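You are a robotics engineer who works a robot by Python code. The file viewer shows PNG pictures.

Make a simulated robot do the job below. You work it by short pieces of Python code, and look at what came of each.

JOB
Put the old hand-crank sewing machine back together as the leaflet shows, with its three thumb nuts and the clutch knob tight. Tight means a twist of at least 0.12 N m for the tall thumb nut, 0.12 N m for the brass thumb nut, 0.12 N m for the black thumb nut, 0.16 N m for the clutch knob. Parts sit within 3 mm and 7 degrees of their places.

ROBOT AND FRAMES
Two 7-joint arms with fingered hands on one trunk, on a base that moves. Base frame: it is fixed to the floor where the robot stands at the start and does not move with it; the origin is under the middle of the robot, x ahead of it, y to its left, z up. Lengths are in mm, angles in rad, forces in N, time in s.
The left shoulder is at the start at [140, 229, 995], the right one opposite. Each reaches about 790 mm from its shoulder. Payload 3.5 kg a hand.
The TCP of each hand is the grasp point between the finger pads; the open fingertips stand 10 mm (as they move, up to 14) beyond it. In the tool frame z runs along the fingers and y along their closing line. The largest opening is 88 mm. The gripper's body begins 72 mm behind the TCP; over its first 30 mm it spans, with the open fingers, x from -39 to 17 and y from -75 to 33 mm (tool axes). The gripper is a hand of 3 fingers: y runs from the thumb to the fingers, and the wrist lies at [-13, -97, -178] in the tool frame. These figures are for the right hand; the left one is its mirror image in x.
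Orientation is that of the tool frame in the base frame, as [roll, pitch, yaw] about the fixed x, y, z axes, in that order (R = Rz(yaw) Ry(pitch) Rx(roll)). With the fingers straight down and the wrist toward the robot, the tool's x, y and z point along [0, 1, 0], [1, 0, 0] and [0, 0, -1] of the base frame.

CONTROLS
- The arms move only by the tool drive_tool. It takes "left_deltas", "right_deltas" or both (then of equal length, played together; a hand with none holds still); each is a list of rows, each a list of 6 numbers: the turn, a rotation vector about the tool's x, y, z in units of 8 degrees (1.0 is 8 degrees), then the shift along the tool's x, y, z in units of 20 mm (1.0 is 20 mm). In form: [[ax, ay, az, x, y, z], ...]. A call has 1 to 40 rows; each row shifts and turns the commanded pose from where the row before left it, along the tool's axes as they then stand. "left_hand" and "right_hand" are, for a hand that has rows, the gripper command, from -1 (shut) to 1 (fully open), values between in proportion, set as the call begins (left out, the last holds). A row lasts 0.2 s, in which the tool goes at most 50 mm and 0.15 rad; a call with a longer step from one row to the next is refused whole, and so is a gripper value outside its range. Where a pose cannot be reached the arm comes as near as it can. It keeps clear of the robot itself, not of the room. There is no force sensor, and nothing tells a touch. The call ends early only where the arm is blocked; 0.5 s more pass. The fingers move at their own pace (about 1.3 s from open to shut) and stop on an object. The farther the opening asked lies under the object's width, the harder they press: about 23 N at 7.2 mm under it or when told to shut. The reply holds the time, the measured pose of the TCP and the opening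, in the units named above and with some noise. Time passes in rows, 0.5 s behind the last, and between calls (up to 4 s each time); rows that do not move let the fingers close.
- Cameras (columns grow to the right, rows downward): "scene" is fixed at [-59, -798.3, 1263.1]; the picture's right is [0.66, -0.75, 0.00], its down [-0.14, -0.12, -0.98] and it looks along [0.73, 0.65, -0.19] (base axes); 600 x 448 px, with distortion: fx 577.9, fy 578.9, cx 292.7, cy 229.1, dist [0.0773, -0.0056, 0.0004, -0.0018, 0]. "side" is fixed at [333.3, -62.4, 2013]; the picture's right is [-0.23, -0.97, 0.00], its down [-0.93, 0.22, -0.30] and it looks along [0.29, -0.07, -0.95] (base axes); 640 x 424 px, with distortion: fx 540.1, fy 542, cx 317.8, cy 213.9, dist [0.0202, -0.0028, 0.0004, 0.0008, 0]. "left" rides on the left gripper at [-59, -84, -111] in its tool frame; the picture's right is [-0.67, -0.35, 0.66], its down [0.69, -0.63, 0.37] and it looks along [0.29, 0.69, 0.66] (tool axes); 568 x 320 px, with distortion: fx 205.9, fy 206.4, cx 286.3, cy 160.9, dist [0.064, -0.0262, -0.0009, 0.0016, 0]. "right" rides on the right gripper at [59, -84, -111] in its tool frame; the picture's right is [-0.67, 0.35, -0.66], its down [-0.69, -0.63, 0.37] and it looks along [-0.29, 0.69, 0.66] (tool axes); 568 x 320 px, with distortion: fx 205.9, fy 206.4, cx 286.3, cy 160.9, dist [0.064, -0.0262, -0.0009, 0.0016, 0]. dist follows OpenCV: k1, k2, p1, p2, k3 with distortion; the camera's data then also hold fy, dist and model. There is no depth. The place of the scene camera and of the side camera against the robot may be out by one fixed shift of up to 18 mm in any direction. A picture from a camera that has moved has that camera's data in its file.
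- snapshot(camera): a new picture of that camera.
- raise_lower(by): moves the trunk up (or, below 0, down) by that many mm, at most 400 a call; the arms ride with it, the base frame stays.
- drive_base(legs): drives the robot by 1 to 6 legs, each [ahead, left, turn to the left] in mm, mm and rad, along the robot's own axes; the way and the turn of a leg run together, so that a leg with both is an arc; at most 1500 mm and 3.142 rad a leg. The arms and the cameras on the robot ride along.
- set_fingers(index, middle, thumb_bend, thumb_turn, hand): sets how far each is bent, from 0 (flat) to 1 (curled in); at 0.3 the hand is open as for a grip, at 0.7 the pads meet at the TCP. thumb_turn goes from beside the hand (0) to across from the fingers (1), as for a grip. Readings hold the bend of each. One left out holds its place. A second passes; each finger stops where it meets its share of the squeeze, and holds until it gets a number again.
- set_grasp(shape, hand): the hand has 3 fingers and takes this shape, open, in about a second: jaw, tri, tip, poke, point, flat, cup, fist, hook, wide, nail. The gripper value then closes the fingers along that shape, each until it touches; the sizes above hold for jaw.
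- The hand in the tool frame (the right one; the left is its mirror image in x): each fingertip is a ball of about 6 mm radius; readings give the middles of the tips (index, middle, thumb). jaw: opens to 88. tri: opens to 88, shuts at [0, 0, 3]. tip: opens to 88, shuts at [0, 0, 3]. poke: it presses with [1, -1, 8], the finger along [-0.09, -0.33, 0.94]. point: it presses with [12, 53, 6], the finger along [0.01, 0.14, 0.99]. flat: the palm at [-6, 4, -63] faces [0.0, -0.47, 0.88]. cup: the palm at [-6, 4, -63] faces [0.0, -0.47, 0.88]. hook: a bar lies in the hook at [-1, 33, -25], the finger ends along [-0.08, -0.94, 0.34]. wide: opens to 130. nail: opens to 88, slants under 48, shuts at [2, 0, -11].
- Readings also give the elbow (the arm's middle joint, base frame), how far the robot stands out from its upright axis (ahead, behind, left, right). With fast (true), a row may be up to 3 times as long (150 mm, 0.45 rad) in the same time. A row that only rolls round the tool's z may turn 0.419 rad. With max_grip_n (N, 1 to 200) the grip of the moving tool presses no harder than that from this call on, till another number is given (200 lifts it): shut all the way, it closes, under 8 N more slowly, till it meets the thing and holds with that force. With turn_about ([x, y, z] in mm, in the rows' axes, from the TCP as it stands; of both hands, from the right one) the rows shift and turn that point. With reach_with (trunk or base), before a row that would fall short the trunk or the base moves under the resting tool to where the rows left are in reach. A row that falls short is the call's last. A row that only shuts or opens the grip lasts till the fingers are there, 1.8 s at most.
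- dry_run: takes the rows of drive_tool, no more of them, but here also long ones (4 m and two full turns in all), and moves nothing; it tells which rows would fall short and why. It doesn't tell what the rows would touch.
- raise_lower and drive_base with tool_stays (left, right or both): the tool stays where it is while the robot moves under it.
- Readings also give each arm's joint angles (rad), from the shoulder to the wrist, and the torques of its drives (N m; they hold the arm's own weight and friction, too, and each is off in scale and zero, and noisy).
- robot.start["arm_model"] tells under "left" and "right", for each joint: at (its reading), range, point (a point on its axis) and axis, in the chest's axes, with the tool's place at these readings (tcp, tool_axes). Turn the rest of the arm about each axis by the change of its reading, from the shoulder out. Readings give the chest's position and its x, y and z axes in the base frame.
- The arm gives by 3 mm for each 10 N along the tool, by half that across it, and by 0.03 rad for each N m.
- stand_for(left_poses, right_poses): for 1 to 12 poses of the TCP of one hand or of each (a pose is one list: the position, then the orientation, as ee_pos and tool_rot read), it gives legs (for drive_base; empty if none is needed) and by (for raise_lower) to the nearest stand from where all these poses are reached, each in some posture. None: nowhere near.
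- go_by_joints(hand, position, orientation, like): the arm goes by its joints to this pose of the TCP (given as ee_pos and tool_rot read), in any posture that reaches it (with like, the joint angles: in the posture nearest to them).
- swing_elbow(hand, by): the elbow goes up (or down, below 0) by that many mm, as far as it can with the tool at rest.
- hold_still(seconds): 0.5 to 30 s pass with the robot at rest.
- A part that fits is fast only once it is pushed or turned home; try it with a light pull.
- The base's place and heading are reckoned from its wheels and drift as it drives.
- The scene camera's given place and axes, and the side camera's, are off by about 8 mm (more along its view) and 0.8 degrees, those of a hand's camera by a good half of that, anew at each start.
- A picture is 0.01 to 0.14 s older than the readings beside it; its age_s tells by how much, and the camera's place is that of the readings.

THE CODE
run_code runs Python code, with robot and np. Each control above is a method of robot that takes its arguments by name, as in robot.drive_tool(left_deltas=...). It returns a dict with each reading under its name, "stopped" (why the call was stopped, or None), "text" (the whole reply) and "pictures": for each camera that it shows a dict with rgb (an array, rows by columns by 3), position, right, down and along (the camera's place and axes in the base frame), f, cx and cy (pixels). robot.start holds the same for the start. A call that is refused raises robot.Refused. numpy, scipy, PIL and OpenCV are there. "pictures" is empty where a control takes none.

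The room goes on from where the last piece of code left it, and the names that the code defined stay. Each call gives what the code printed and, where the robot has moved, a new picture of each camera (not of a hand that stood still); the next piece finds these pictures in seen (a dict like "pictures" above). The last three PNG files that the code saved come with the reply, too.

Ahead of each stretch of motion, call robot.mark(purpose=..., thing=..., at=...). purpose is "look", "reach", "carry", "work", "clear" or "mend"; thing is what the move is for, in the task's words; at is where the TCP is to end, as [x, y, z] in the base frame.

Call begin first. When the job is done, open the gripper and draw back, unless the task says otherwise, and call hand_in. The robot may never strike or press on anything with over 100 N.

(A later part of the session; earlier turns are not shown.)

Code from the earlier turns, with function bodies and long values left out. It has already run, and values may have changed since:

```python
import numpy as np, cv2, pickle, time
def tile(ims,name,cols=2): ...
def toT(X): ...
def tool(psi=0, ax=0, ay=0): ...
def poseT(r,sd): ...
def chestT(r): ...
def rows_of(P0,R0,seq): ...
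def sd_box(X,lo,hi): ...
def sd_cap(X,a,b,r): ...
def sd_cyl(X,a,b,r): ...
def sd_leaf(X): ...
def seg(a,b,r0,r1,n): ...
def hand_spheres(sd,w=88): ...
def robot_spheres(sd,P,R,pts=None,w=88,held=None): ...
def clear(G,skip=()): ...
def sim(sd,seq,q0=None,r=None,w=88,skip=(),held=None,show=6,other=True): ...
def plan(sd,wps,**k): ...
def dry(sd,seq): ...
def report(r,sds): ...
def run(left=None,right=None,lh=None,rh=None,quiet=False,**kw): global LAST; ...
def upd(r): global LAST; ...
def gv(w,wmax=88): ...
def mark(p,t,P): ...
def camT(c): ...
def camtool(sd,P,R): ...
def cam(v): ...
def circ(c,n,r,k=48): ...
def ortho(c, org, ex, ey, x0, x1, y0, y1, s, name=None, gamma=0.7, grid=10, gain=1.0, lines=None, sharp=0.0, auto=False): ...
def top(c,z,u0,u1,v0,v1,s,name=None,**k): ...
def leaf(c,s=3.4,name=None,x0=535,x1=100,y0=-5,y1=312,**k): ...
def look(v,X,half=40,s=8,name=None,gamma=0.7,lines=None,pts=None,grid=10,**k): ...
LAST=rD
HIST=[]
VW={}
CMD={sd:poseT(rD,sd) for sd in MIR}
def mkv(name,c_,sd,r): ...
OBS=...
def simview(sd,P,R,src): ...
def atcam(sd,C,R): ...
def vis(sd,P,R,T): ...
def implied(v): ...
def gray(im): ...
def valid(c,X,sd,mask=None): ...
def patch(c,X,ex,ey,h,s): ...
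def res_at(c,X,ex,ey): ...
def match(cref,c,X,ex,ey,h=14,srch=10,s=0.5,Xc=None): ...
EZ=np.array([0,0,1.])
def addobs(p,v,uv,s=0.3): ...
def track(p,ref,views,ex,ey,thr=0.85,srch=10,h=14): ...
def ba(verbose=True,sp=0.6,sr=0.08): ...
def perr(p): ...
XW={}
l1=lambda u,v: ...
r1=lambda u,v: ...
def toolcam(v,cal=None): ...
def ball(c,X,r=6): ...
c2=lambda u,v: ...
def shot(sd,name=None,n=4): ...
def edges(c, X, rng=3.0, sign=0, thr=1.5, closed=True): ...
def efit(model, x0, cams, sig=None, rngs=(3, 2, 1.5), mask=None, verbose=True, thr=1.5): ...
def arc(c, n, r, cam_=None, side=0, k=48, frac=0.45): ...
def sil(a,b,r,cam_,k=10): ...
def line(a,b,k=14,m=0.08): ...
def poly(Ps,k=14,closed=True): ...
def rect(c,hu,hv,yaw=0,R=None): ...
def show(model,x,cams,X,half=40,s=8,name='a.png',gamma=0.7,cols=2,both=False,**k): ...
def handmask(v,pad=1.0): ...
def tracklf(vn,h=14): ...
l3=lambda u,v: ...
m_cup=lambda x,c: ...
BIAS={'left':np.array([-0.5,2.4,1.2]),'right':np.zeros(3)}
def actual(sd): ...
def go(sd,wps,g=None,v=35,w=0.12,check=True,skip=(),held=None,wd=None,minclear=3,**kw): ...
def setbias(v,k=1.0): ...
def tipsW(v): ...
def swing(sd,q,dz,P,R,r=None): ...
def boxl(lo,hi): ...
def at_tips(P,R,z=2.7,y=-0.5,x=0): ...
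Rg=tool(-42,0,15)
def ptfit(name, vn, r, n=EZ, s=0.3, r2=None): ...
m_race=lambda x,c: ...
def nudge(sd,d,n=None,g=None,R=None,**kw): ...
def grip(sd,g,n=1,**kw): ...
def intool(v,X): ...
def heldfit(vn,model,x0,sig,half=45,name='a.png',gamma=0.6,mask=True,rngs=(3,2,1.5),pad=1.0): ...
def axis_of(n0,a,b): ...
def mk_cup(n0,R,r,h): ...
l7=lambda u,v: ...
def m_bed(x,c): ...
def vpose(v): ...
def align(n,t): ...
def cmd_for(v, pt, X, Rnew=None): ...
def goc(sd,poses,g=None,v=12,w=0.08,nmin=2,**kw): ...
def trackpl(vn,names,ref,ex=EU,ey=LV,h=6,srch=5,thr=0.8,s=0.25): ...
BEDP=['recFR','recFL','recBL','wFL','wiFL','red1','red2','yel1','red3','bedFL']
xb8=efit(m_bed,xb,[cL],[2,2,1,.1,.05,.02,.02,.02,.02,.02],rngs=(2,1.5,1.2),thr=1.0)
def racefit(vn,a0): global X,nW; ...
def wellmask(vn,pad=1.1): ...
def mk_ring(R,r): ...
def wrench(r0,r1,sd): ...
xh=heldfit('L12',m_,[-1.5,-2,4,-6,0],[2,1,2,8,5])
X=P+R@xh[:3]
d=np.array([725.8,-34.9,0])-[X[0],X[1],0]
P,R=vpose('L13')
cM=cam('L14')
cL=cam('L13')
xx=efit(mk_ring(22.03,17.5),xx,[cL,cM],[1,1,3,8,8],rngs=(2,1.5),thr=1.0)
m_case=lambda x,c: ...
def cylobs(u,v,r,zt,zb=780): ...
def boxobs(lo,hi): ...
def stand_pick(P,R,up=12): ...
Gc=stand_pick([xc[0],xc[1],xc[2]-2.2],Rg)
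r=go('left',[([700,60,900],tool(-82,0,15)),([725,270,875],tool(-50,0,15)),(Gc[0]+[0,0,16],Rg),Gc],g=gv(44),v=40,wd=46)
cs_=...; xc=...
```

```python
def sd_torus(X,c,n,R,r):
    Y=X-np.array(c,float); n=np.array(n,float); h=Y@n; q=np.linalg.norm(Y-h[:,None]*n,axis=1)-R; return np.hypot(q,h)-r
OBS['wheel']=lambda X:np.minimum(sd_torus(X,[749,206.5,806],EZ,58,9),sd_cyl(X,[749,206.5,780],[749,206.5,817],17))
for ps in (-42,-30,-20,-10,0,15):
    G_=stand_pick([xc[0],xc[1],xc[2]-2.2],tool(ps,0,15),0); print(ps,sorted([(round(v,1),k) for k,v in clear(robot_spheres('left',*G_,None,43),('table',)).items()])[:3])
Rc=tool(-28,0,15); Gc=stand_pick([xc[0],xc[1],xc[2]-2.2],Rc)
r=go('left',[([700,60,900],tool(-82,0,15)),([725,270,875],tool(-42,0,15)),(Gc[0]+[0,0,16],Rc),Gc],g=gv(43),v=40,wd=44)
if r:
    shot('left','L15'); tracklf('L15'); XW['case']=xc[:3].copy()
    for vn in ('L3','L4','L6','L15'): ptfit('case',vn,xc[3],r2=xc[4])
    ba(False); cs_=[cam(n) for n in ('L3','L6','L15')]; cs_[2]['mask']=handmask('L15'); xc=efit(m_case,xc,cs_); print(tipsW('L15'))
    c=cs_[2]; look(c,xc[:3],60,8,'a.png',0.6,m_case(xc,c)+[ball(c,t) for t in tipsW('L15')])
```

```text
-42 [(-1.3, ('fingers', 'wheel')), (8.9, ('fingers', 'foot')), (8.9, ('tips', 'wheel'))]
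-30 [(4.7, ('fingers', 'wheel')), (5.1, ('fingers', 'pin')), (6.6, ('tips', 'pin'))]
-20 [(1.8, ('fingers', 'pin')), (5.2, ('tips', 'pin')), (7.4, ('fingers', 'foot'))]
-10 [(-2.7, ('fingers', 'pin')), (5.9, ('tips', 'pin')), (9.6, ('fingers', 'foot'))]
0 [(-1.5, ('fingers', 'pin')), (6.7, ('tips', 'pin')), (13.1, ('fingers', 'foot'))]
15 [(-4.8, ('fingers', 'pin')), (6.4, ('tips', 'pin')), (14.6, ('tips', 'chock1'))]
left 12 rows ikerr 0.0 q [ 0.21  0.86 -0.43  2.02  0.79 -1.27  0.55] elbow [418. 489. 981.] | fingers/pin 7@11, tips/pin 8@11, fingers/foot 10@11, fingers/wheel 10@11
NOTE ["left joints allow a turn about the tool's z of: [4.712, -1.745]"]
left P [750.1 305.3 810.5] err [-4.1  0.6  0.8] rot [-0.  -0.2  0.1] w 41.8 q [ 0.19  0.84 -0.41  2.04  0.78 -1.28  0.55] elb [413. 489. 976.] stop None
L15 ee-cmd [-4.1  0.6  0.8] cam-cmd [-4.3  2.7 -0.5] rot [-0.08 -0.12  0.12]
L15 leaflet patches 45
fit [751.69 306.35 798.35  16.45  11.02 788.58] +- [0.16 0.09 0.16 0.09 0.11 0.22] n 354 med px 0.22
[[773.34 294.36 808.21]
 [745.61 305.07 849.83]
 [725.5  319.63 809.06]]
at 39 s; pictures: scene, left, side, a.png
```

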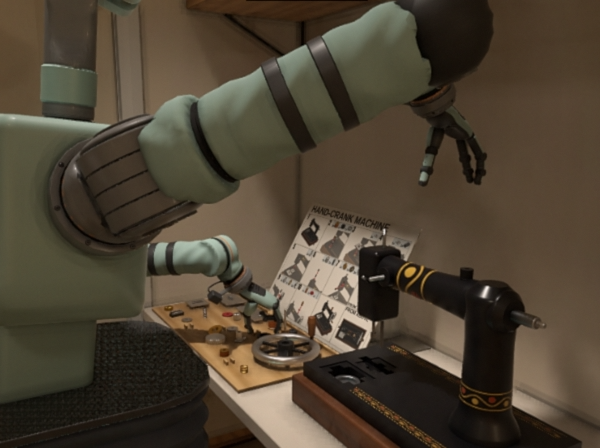

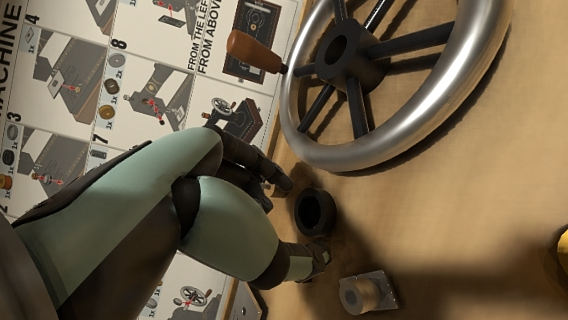

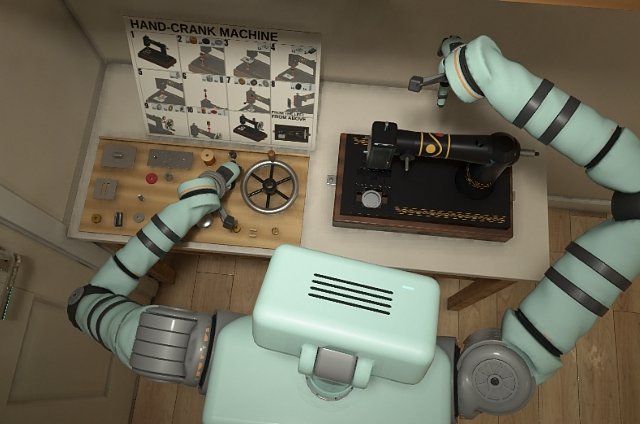

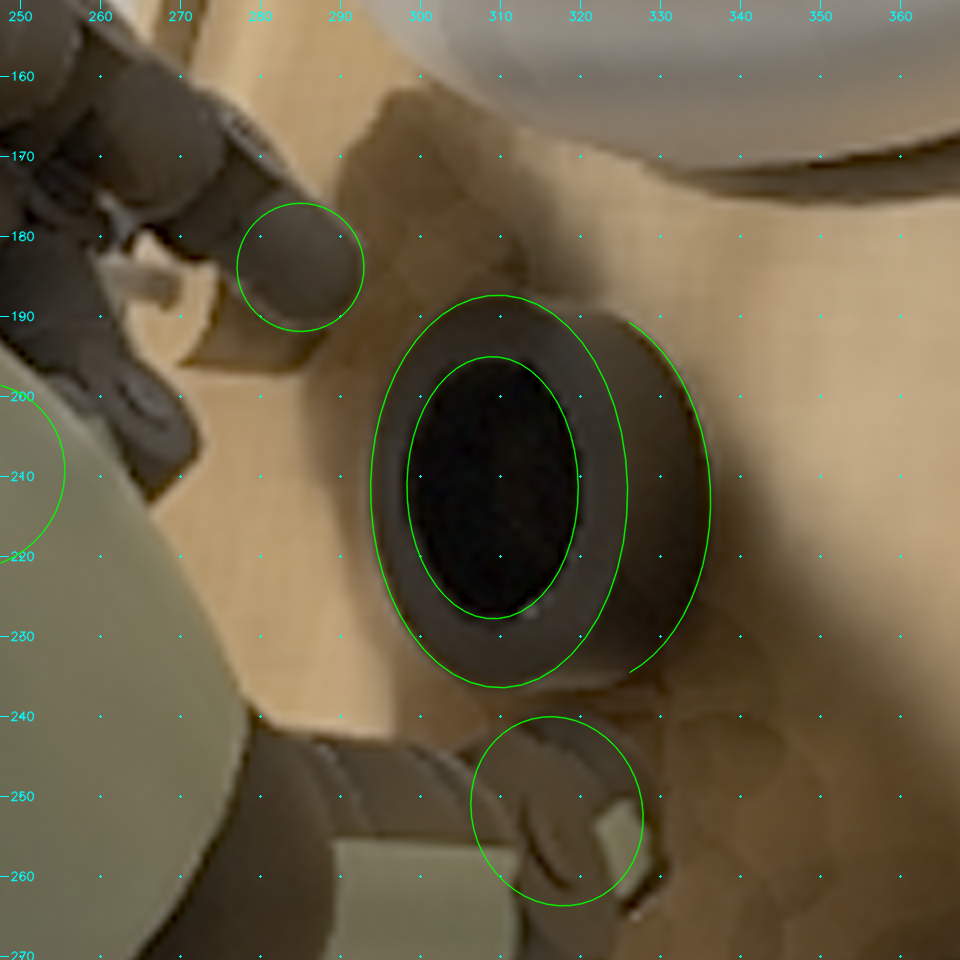

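```python
PIN=np.array([0,-0.8,3.0])
T_=cmd_for('L15',PIN,[xc[0],xc[1],796.0]); print(T_[0]-CMD['left'][0])
r=goc('left',[T_],v=7,quiet=True)
r=grip('left',-1,max_grip_n=10); shot('left','L16'); tracklf('L16'); ba(False)
P,R=vpose('L16'); print('pinch at',P+R@PIN); nC=R.T@EZ; pC=intool('L16',xc[:3]); print(pC)
if 27<r['left_width']<36:
    mark('carry','bobbin case into the hook race',[726,-35,850])
    r=nudge('left',[0,0,24],3,quiet=True); print(r['left_width'])
    if r['left_width']>20:
        BIAS['left']=np.array([-2.5,-0.5,1.8]); Rw=tool(-90,0,15)
        del OBS['case'] if 'case' in OBS else None
```

```text
Traceback (most recent call last):
  File "code48", line 12
    del OBS['case'] if 'case' in OBS else None
        ^^^^^^^^^^^^^^^^^^^^^^^^^^^^^^^^^^^^^^
SyntaxError: cannot delete conditional expression
at 39 s; pictures: none, as the robot has not moved
```

```python
PIN=np.array([0,-0.8,3.0])
T_=cmd_for('L15',PIN,[xc[0],xc[1],796.0]); print(T_[0]-CMD['left'][0])
r=goc('left',[T_],v=7,quiet=True)
r=grip('left',-1,max_grip_n=10); shot('left','L16'); tracklf('L16'); ba(False)
P,R=vpose('L16'); print('pinch at',P+R@PIN); nC=R.T@EZ; pC=intool('L16',xc[:3]); print(pC)
mC=mk_cup(nC,xc[3],xc[4],9.8)
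if 27<r['left_width']<36:
    mark('carry','bobbin case into the hook race',[726,-35,850])
    r=nudge('left',[0,0,24],3,quiet=True); print(r['left_width'])
    if r['left_width']>20:
        BIAS['left']=np.array([-2.5,-0.5,1.8]); Rw=tool(-90,0,15)
        r=go('left',[([735,285,880],tool(-38,0,15)),([715,100,900],tool(-80,0,15)),([724,-35,878],Rw),(np.array([726.2,-35,862])-Rw@pC,Rw)],wd=33,v=40,skip=('bed',))
        if r:
            shot('left','L17',6); trackpl('L17',BEDP,'L7'); ba(False)
            xh=heldfit('L17',mC,[*pC,0,0],[1,1,1,6,4],gamma=0.45); P,R=vpose('L17'); X=P+R@xh[:3]; nW=R@axis_of(nC,xh[3],xh[4]); print('case',X,nW)
```

```text
[  2.63  -0.91 -11.62]
NOTE ["left joints allow a turn about the tool's z of: [4.712, -1.745]"]
NOTE ["left joints allow a turn about the tool's z of: [4.712, -1.745]"]
left P [752.3 303.9 798.8] err [-4.4  0.   0.7] rot [ 0.  -0.2  0.2] w 28.5 q [ 0.19  0.82 -0.42  2.    0.75 -1.25  0.53] elb [413. 483. 972.] stop None
tips [[-0.1, 17.4, 2.7], [7.2, -2.7, -40.5], [-0.2, -21.9, 2.0]] [0.59, 0.94, 0.56, 1.0]
L16 ee-cmd [-4.4  0.   0.7] cam-cmd [-5.6  0.1  1.4] rot [-0.08 -0.13  0.07]
L16 leaflet patches 37
pinch at [751.41 305.11 796.34]
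[ 1.71 -1.13  1.38]
NOTE ["left joints allow a turn about the tool's z of: [4.712, -1.745]"]
26.1
left 14 rows ikerr 0.0 q [ 0.82  0.35 -0.88  1.75  1.21 -1.37 -0.05] elbow [575. 317. 979.] | palm/head 13@12, upper/chest 16@12, tips/plinth 20@13, fingers/pin 21@0
NOTE ["left joints allow a turn about the tool's z of: [4.189, -1.222]"]
left P [728.8 -35.1 862.7] err [2.2 0.5 1.6] rot [ 0.1 -0.5  0. ] w 26.1 q [ 0.81  0.35 -0.88  1.77  1.2  -1.38 -0.05] elb [575. 319. 979.] stop None
L17 ee-cmd [2.2 0.5 1.6] cam-cmd [1.1 3.  1.9] rot [ 0.11 -0.37  0.01]
L17 tracked ['recFR', 'recFL', 'recBL', 'yel1']
fit [ 1.68 -0.52  0.91 -1.51 -1.9 ] +- [0.32 0.48 0.72 1.62 1.43] n 65 med px 0.14
case [729.29 -33.61 861.6 ] [-0.03 -0.04  1.  ]
at 46 s; pictures: scene, left, side, a.png
```

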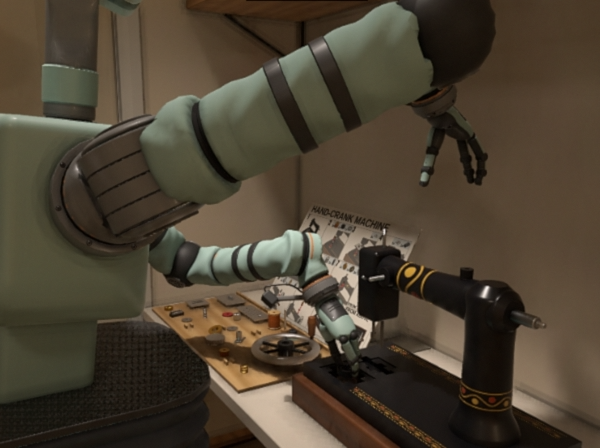

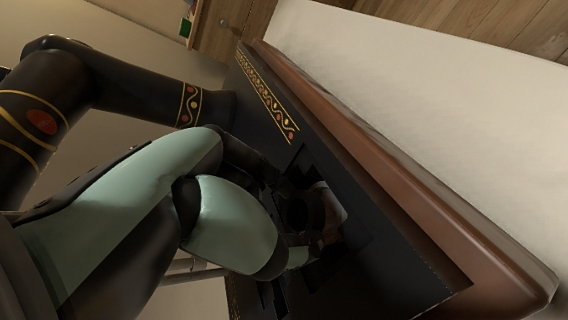

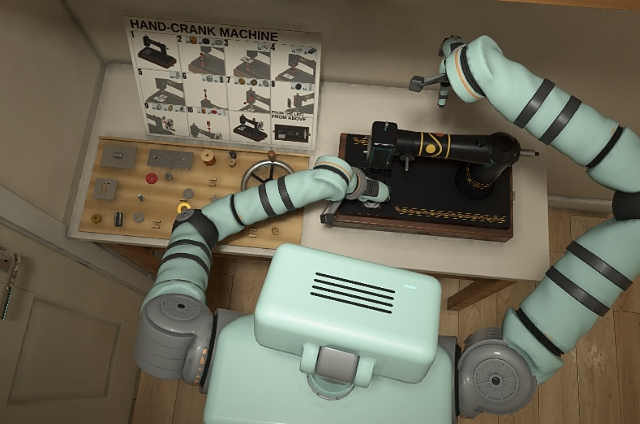

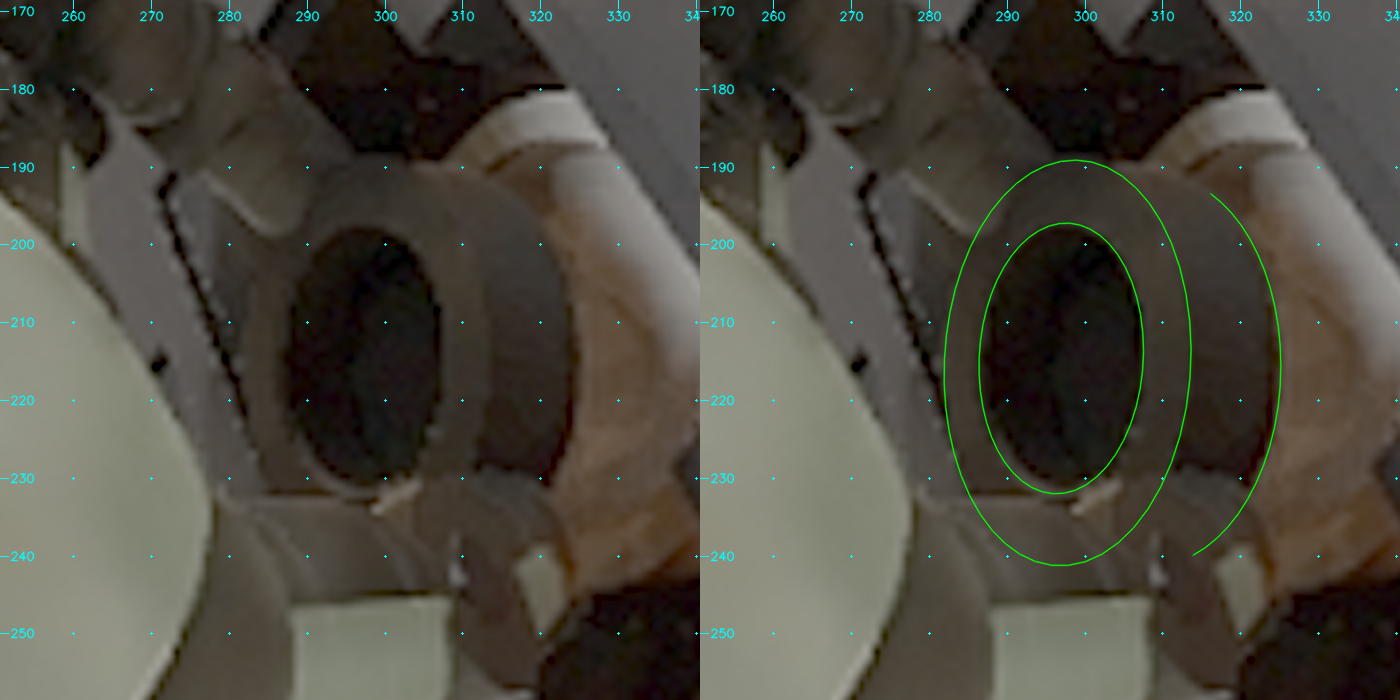

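```python
RC=np.array([726.1,-35.0])
P,R=vpose('L17'); Rn=align(nW+EZ,EZ)@R
T_=cmd_for('L17',xh[:3],[*RC,851.8],Rn); print(T_[0]-CMD['left'][0])
r=goc('left',[(T_[0]+[0,0,6],T_[1]),T_],v=5)
shot('left','L18',6); trackpl('L18',BEDP,'L7'); ba(False)
xh=heldfit('L18',mC,xh,[.7,.7,.7,6,4],gamma=0.45); P,R=vpose('L18'); X=P+R@xh[:3]; nW=R@axis_of(nC,xh[3],xh[4]); print('case',X,nW)
def bedloc(vn,rad=40,cen=(303,214)):
    c=cam(vn); mk=handmask(vn,1.1); cv2.circle(mk,cen,rad,1,-1); c['mask']=mk
    x=efit(m_bed,xb8,[c],[2,2,1,.1,.05,.02,.02,.02,.02,.02],rngs=(2,1.5,1.2),thr=1.0,verbose=False); print('bed seen at',x[:3]-xb8[:3]); return x[:3]-xb8[:3]
db=bedloc('L18',32)
cL=cam('L18'); tile([look(cL,X,55,6.4,None,0.45),look(cL,X,55,6.4,None,0.45,[circ([*RC,839.5],EZ,22),circ([*RC,839.5],EZ,17.5),(circ(X,nW,16.45),(255,0,0)),(circ(X-9.8*nW,nW,16.45),(255,0,0))])],'a.png')
```

```text
[-3.19 -1.38 -9.76]
NOTE ["left joints allow a turn about the tool's z of: [4.189, -1.222]"]
left P [721.5 -36.4 853.8] err [-2.   0.6  2.5] rot [-0.1 -0.6 -0. ] w 26.1 q [ 0.78  0.35 -0.88  1.76  1.18 -1.34 -0.07] elb [568. 319. 971.] stop None
L18 ee-cmd [-2.   0.6  2.5] cam-cmd [-0.7  2.   1.3] rot [ 0.03 -0.52 -0.01]
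L18 tracked ['recFR', 'yel1']
fit [ 1.86 -0.55  0.82 -2.23 -1.38] +- [0.28 0.37 0.53 1.47 1.53] n 57 med px 0.23
case [723.75 -35.28 852.6 ] [-0.03 -0.01  1.  ]
bed seen at [-0.02  0.38  0.05]
at 47 s; pictures: scene, left, side, a.png
```

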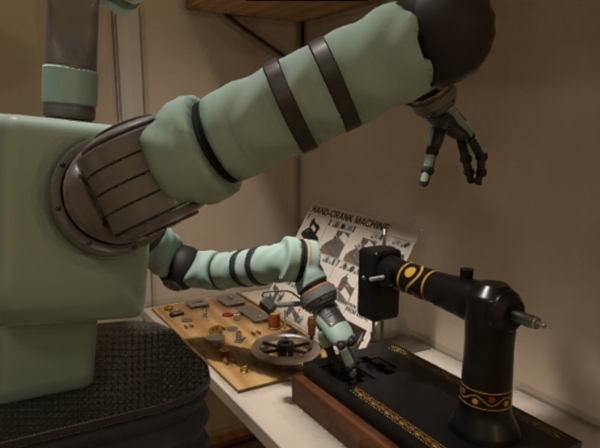

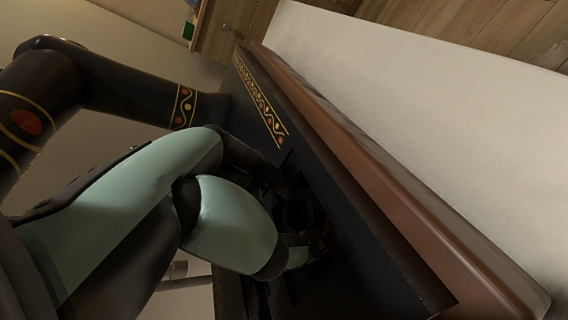

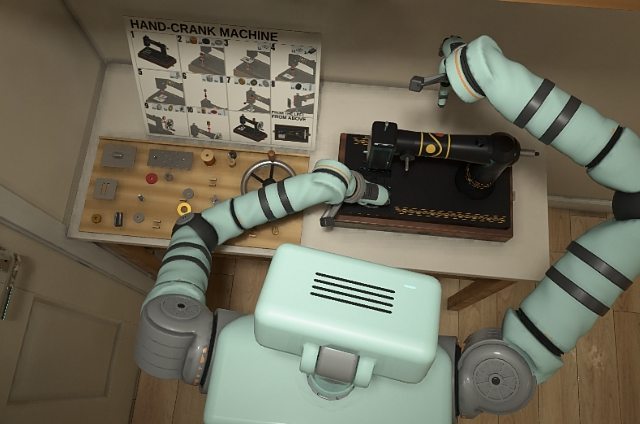

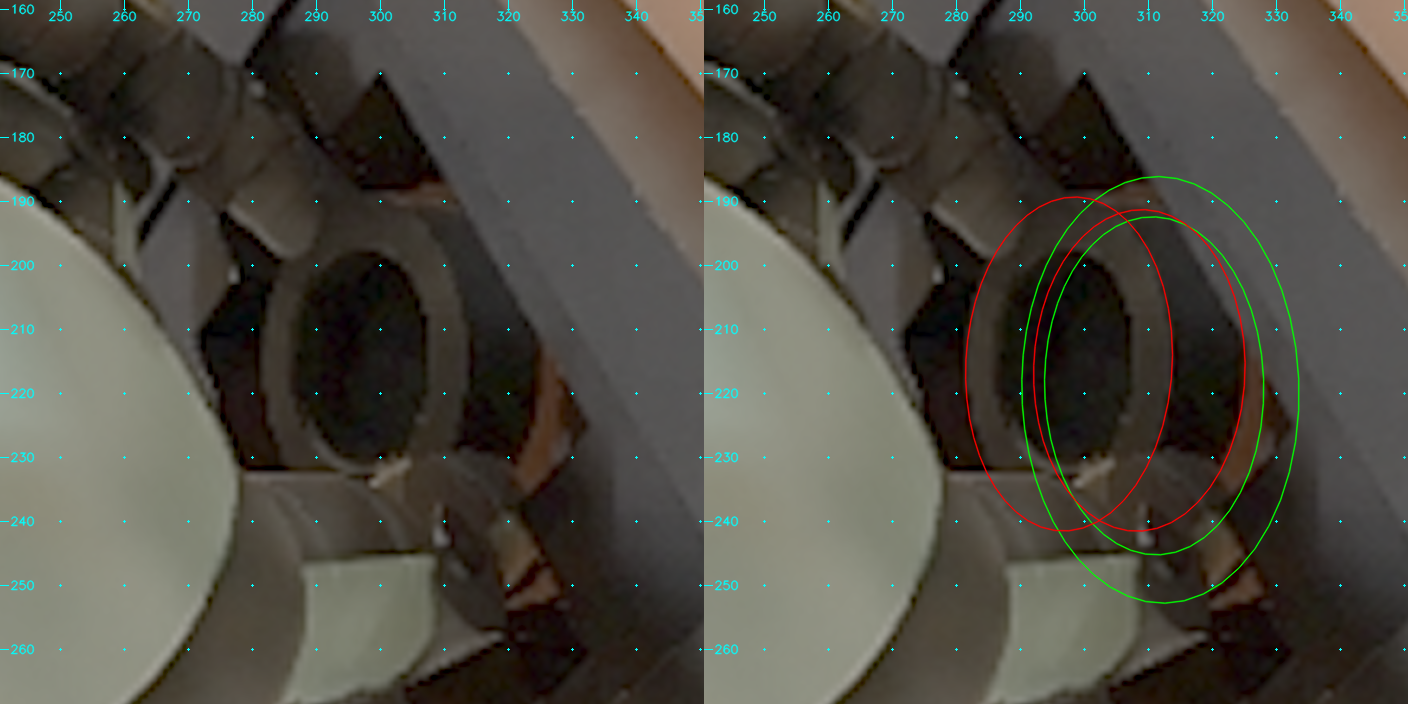

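```python
shot('left','t',2); print(VW['t']['raw']['position'],VW['L18']['raw']['position'],VW['t']['raw']['age_s'])
d=np.abs(VW['t']['f32']-VW['L18']['f32']).mean(); print(d)
for h in HIST[-12:]: print(h['clock'],toT(h['chest position']),np.array(h['chest axes'])[2]*1000,h['robot x, y, heading'])
```

```text
t ee-cmd [-2.   0.6  2.5] cam-cmd [-0.7  2.   1.3] rot [ 0.03 -0.52 -0.01]
[ 619.5 -159.7  943.6] [ 619.5 -159.7  943.6] 0.026
2.1661801
29.4 [ 305.29   36.37 1186.6 ] [ 94.9 -35.9 994.8] [296.6, -67.6, -0.354]
30.0 [ 305.15   34.95 1188.1 ] [ 94.5 -35.5 994.9] [296.6, -67.6, -0.354]
32.1 [ 302.5    34.35 1185.4 ] [ 93.9 -35.7 994.9] [296.6, -67.6, -0.354]
33.4 [ 306.98   34.53 1185.9 ] [ 95.8 -36.  994.8] [296.6, -67.6, -0.354]
35.2 [ 306.76   34.87 1185.9 ] [ 95.6 -35.7 994.8] [296.6, -67.6, -0.354]
36.1 [ 306.86   34.59 1185.9 ] [ 95.6 -35.9 994.8] [296.6, -67.6, -0.354]
39.0 [ 303.39   36.36 1186.2 ] [ 95.2 -34.7 994.9] [296.6, -67.6, -0.354]
39.7 [ 303.74   36.26 1186.1 ] [ 95.5 -34.9 994.8] [296.6, -67.6, -0.354]
40.8 [ 303.65   36.23 1186.1 ] [ 95.4 -34.9 994.8] [296.6, -67.6, -0.354]
42.5 [ 303.71   36.36 1186.1 ] [ 95.4 -34.8 994.8] [296.6, -67.6, -0.354]
46.3 [ 305.25   37.1  1186.2 ] [ 95.6 -35.9 994.8] [296.6, -67.6, -0.354]
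47.4 [ 305.25   37.1  1186.2 ] [ 95.7 -36.  994.8] [296.6, -67.6, -0.354]
at 47 s; pictures: none, as the robot has not moved
```

```python
P,R=CMD['left']; d=np.array([2.2,0.6,0]); r0=LAST
r=run(left=[(P+d,R),(P+d+[0,0,-0.5],R),(P+d+[0,0,-2.5],R),(P+d+[0,0,-4.5],R),(P+d+[0,0,-6.3],R)]); print(wrench(r0,r,'left'))
shot('left','L19',6); trackpl('L19',BEDP,'L7'); ba(False)
mC2=lambda x,c:mC(x,c)[::2]
xh=heldfit('L19',mC2,xh,[.7,.7,.7,8,4],gamma=0.45); P,R=vpose('L19'); X=P+R@xh[:3]; nW=R@axis_of(nC,xh[3],xh[4]); print('case',X,nW); db=bedloc('L19',32)
```

```text
NOTE ["left joints allow a turn about the tool's z of: [4.189, -1.222]"]
left P [722.3 -36.8 849.3] err [-3.4 -0.4  4.3] rot [ 0.1 -0.3  0. ] w 25.9 q [ 0.78  0.34 -0.88  1.75  1.18 -1.33 -0.08] elb [569. 317. 970.] stop None
[1.03 0.26 6.92]
L19 ee-cmd [-3.4 -0.4  4.3] cam-cmd [-2.7  0.8  4.3] rot [-0.   -0.26 -0.03]
L19 tracked ['recFR', 'recFL', 'yel1']
fit [ 2.26 -0.73  0.77  0.25 -1.36] +- [0.32 0.42 0.53 1.57 1.51] n 47 med px 0.24
case [725.65 -35.6  849.12] [ 0.02 -0.01  1.  ]
bed seen at [-0.04  0.26 -0.04]
at 49 s; pictures: scene, left, side, a.png
```

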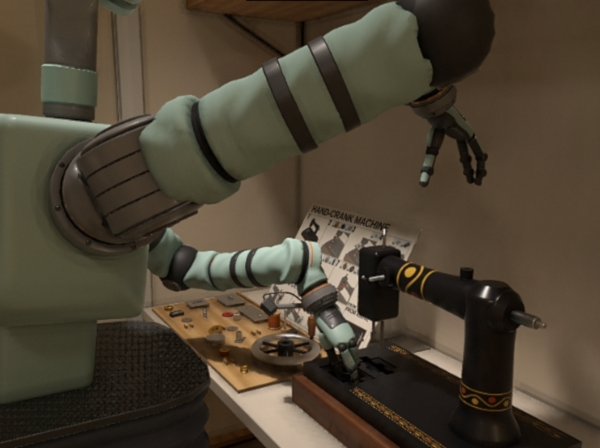

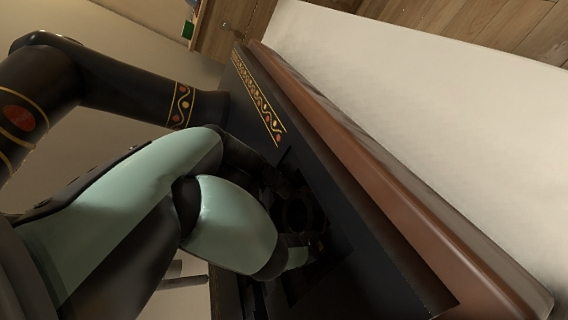

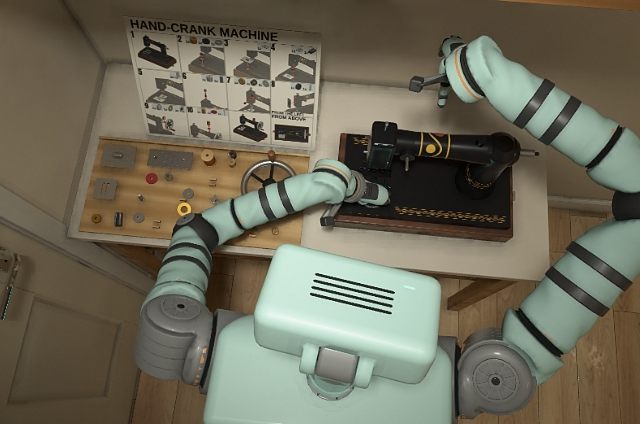

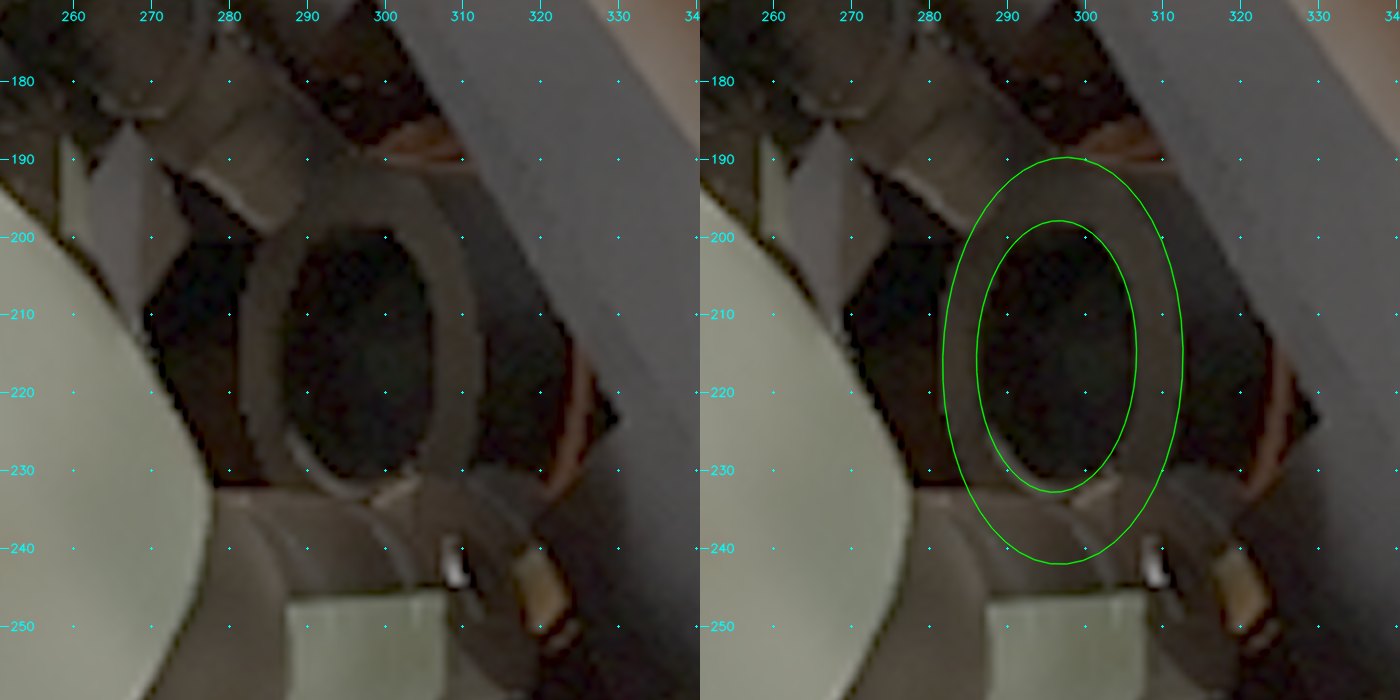

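```python
P,R=CMD['left']
r=run(left=[(P+[0.6,0.8,0.8],R),(P+[0.8,1.5,0.8],R),(P+[0.8,1.3,0],R)]); print(wrench(r0,r,'left'))
shot('left','L20',6); trackpl('L20',BEDP,'L7'); ba(False)
xh=heldfit('L20',mC2,xh,[.7,.7,.7,8,4],gamma=0.45); P,R=vpose('L20'); X=P+R@xh[:3]; nW=R@axis_of(nC,xh[3],xh[4]); print('case',X,nW); db=bedloc('L20',32)
```

```text
NOTE ["left joints allow a turn about the tool's z of: [4.189, -1.222]"]
left P [724.3 -35.1 848.8] err [-2.2  0.   3.8] rot [ 0.1 -0.1  0.1] w 26.1 q [ 0.78  0.35 -0.88  1.75  1.18 -1.33 -0.08] elb [570. 321. 972.] stop None
[ 0.29 -0.02  5.38]
L20 ee-cmd [-2.2  0.   3.8] cam-cmd [-3.8  0.   2.4] rot [ 0.17 -0.1   0.02]
L20 tracked ['recFR', 'yel1']
fit [ 2.83 -0.99  0.73  8.54 -1.07] +- [0.35 0.43 0.54 1.84 1.85] n 41 med px 0.30
case [726.65 -34.14 848.19] [ 0.16 -0.01  0.99]
bed seen at [ 0.19 -0.1  -0.22]
at 50 s; pictures: scene, side, a.png
```

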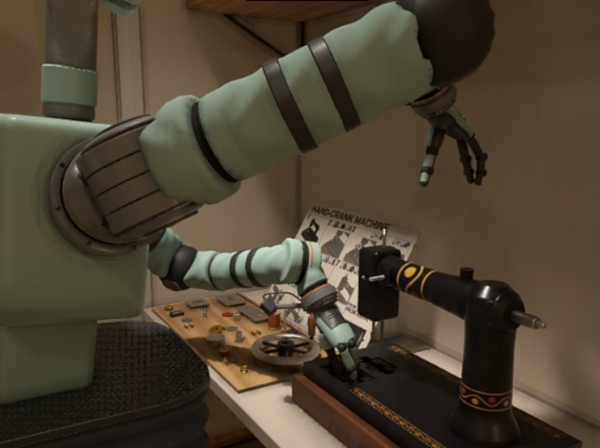

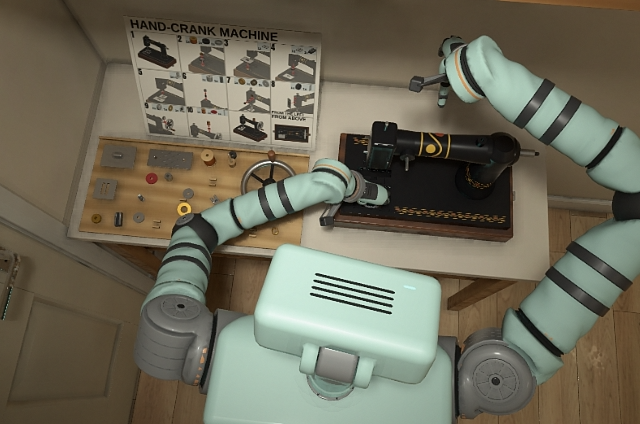

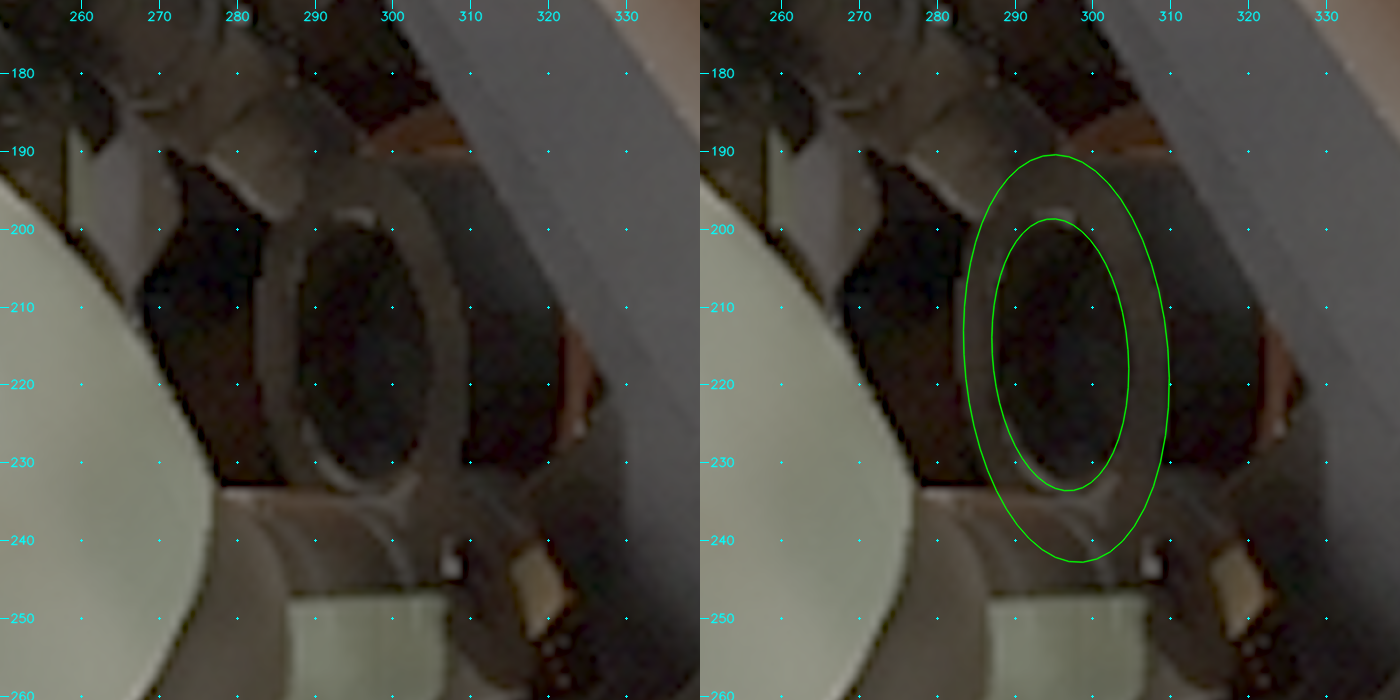

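```python
P,R=CMD['left']
r=run(left=[(P+[1.0,-0.3,0.8],R),(P+[1.9,-0.5,0.8],R),(P+[1.7,-0.5,0],R)]); print(wrench(r0,r,'left'))
shot('left','L21',6); trackpl('L21',BEDP,'L7'); ba(False)
xh=heldfit('L21',mC2,xh,[.7,.7,.7,8,4],gamma=0.45); P,R=vpose('L21'); X=P+R@xh[:3]; nW=R@axis_of(nC,xh[3],xh[4]); print('case',X,nW); db=bedloc('L21',32)
```

```text
NOTE ["left joints allow a turn about the tool's z of: [4.189, -1.222]"]
left P [724.9 -34.1 848.2] err [-3.3  1.6  3.2] rot [ 0.2 -0.1 -0.1] w 25.5 q [ 0.79  0.35 -0.88  1.74  1.19 -1.33 -0.09] elb [570. 318. 972.] stop None
[-1.13 -0.64  1.84]
L21 ee-cmd [-3.3  1.6  3.2] cam-cmd [-2.4  0.9  3. ] rot [ 0.18 -0.12  0.07]
L21 tracked ['recFR', 'recFL', 'yel1']
fit [ 2.53 -0.84  0.79  8.28 -1.45] +- [0.32 0.42 0.54 1.36 1.74] n 42 med px 0.25
case [727.7  -33.94 848.25] [ 0.16 -0.01  0.99]
bed seen at [ 0.01  0.11 -0.13]
at 51 s; pictures: scene, side, a.png
```

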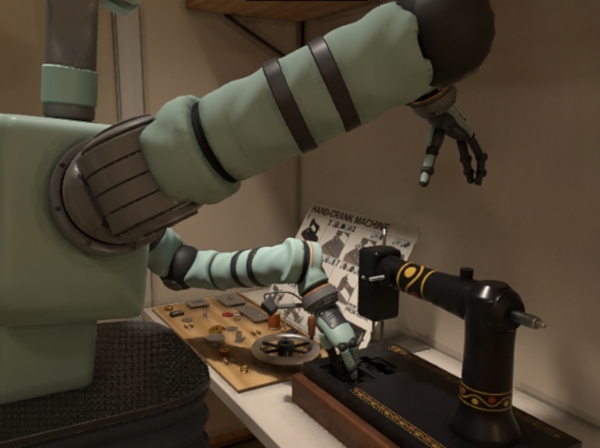

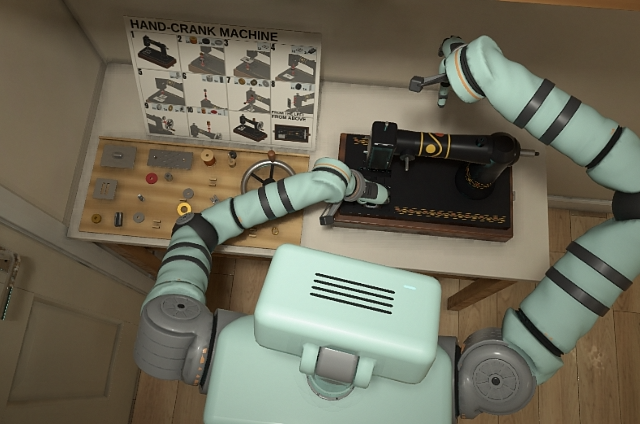

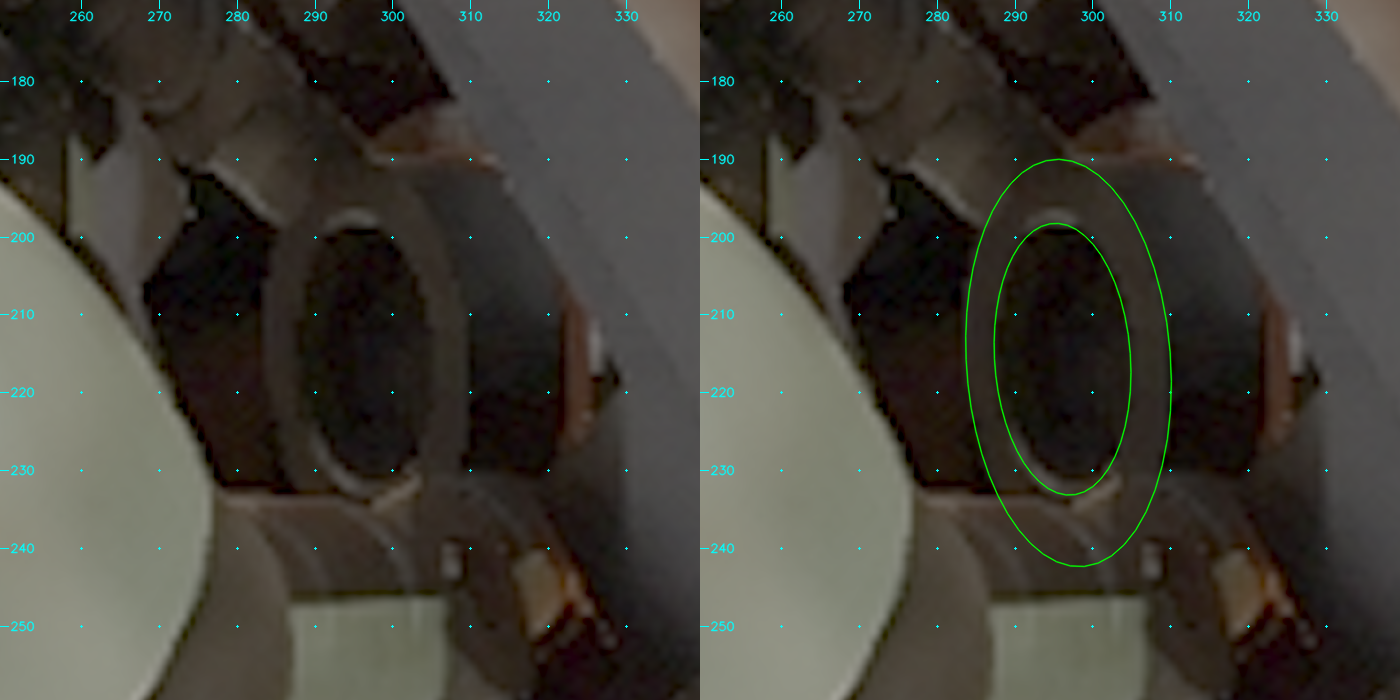

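```python
P,R=CMD['left']
r=run(left=[(P+[-0.2,-0.8,-0.5],R),(P+[-0.4,-1.0,-1.8],R)]); print(wrench(r0,r,'left')); shot('left','t',2); P_,R_=vpose('t'); print(P_+R_@xh[:3])
mark('clear','bobbin case',[720,-35,885])
r=grip('left',gv(41))
r=nudge('left',[-4,0,34],4); shot('left','L22',6); trackpl('L22',BEDP,'L7'); ba(False)
cL=cam('L22'); cL['mask']=wellmask('L22')
xx=efit(mk_ring(16.45,11.0),[*RC,845,0,0],[cL],[1,1,3,8,8],rngs=(3,2,1.5),thr=0.8); show(mk_ring(16.45,11.0),xx,[cL],xx[:3],45,8,'a.png',0.45,both=True)
```

```text
NOTE ["left joints allow a turn about the tool's z of: [4.189, -1.222]"]
left P [724.6 -35.4 848.5] err [-3.2  1.2  5.3] rot [ 0.1 -0.2 -0.1] w 25.5 q [ 0.79  0.34 -0.88  1.74  1.18 -1.32 -0.09] elb [571. 319. 975.] stop None
[-0.67  2.45  5.76]
t ee-cmd [-3.2  1.2  5.3] cam-cmd [-1.5  0.1  4.1] rot [ 0.23 -0.24  0.04]
[728.08 -35.15 847.79]
NOTE ["left joints allow a turn about the tool's z of: [4.189, -1.222]"]
left P [725.6 -35.6 847. ] err [-2.2  1.   3.8] rot [-0.  -0.  -0.1] w 39.1 q [ 0.79  0.34 -0.88  1.73  1.19 -1.32 -0.09] elb [568. 323. 972.] stop None
tips [[-0.4, 23.6, 3.2], [6.7, -2.8, -40.0], [0.8, -26.9, 1.5]] [0.53, 0.93, 0.5, 1.0]
NOTE ["left joints allow a turn about the tool's z of: [4.189, -1.396]"]
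left P [722.6 -36.5 879.1] err [-1.2  0.1  1.9] rot [-0. -0. -0.] w 37.4 q [ 0.84  0.36 -0.87  1.8   1.24 -1.4   0.  ] elb [581. 320. 985.] stop None
L22 ee-cmd [-1.2  0.1  1.9] cam-cmd [-0.8  1.4  1. ] rot [ 0.11 -0.06 -0.08]
L22 tracked ['recFR', 'recFL', 'recBL', 'wFL']
fit [726.34 -34.16 844.61  -1.39  -2.46] +- [0.57 0.47 0.83 1.25 1.27] n 136 med px 0.25
at 54 s; pictures: scene, left, side, a.png
```

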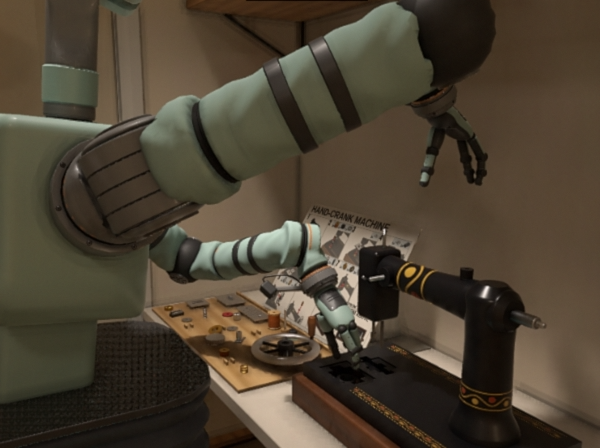

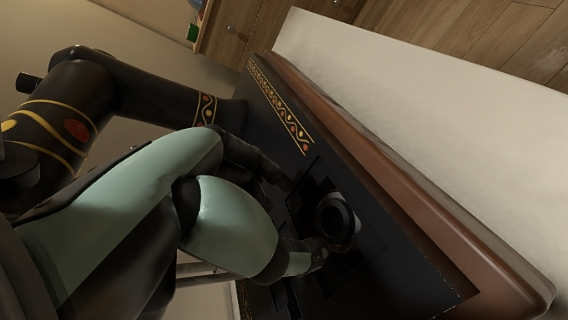

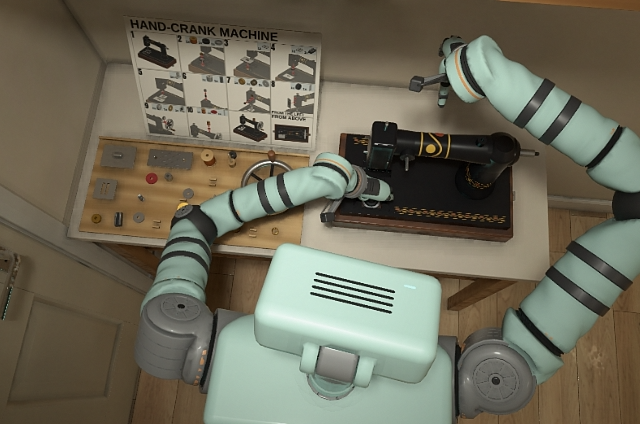

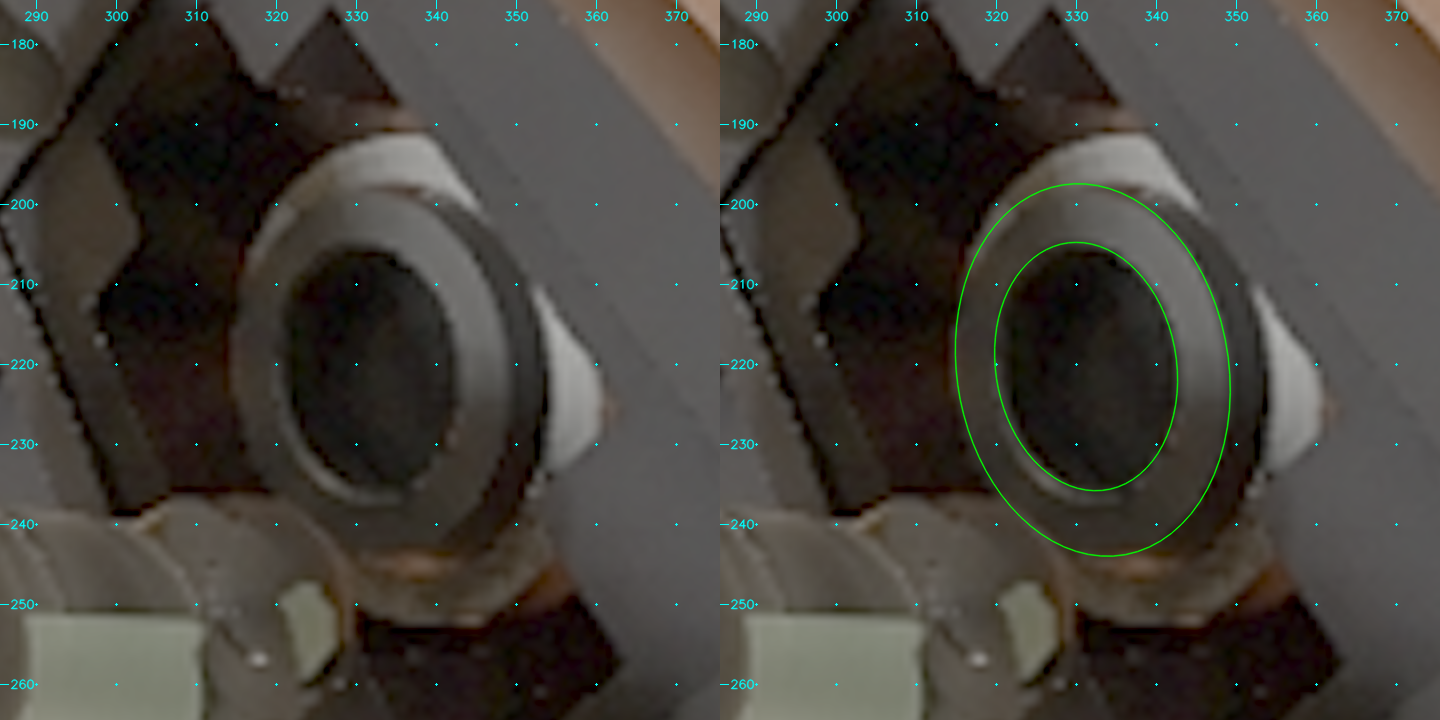

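```python
CASE=xx[:3].copy(); print(XW['bobbin'])
m_cyl=lambda x,c:[circ(x[:3],EZ,x[3]),arc([x[0],x[1],x[4]],EZ,x[3],c,1,frac=0.35)]
cs_=[cam(n) for n in ('L1','R0','L0')]; xbob=efit(m_cyl,[*XW['bobbin'],10,788],cs_,[2,2,2,2,.5],rngs=(1.5,1.2))
OBS.pop('bobbin'); BIAS['left']=np.array([-3.5,0.8,0.8])
Rb=tool(-50,0,15); Gb=stand_pick([xbob[0],xbob[1],xbob[2]-2],Rb,14)
mark('reach','bobbin (step 2)',Gb[0])
r=go('left',[([700,60,895],tool(-82,0,15)),([655,235,865],tool(-58,0,15)),(Gb[0]+[0,0,14],Rb),Gb],g=gv(33),v=40,wd=36)
if r:
    shot('left','L23'); tracklf('L23')
    c=cam('L23'); look(c,xbob[:3],60,8,'a.png',0.6,m_cyl(xbob,c)+[ball(c,t) for t in tipsW('L23')])
```

```text
[642.23 272.09 799.86]
fit [642.38 272.32 799.2   10.18 788.35] +- [0.18 0.17 0.57 0.12 0.43] n 216 med px 0.08
left 10 rows ikerr 0.0 q [-0.05  1.   -0.43  2.31  0.83 -1.08  0.24] elbow [ 346.  521. 1008.] | tips/chock3 14@9, upper/chest 15@0, tips/table 16@9, fingers/chock3 18@9
NOTE ["left joints allow a turn about the tool's z of: [5.236, -1.396]"]
left P [644.8 269.6 816.1] err [-1.  -0.8  2.6] rot [-0.2 -0.3  0.2] w 32.2 q [-0.07  0.98 -0.41  2.33  0.83 -1.1   0.23] elb [ 345.  518. 1004.] stop None
L23 ee-cmd [-1.  -0.8  2.6] cam-cmd [-2.2  0.9  0.9] rot [-0.29 -0.19  0.2 ]
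L23 leaflet patches 0
at 57 s; pictures: scene, left, side, a.png
```

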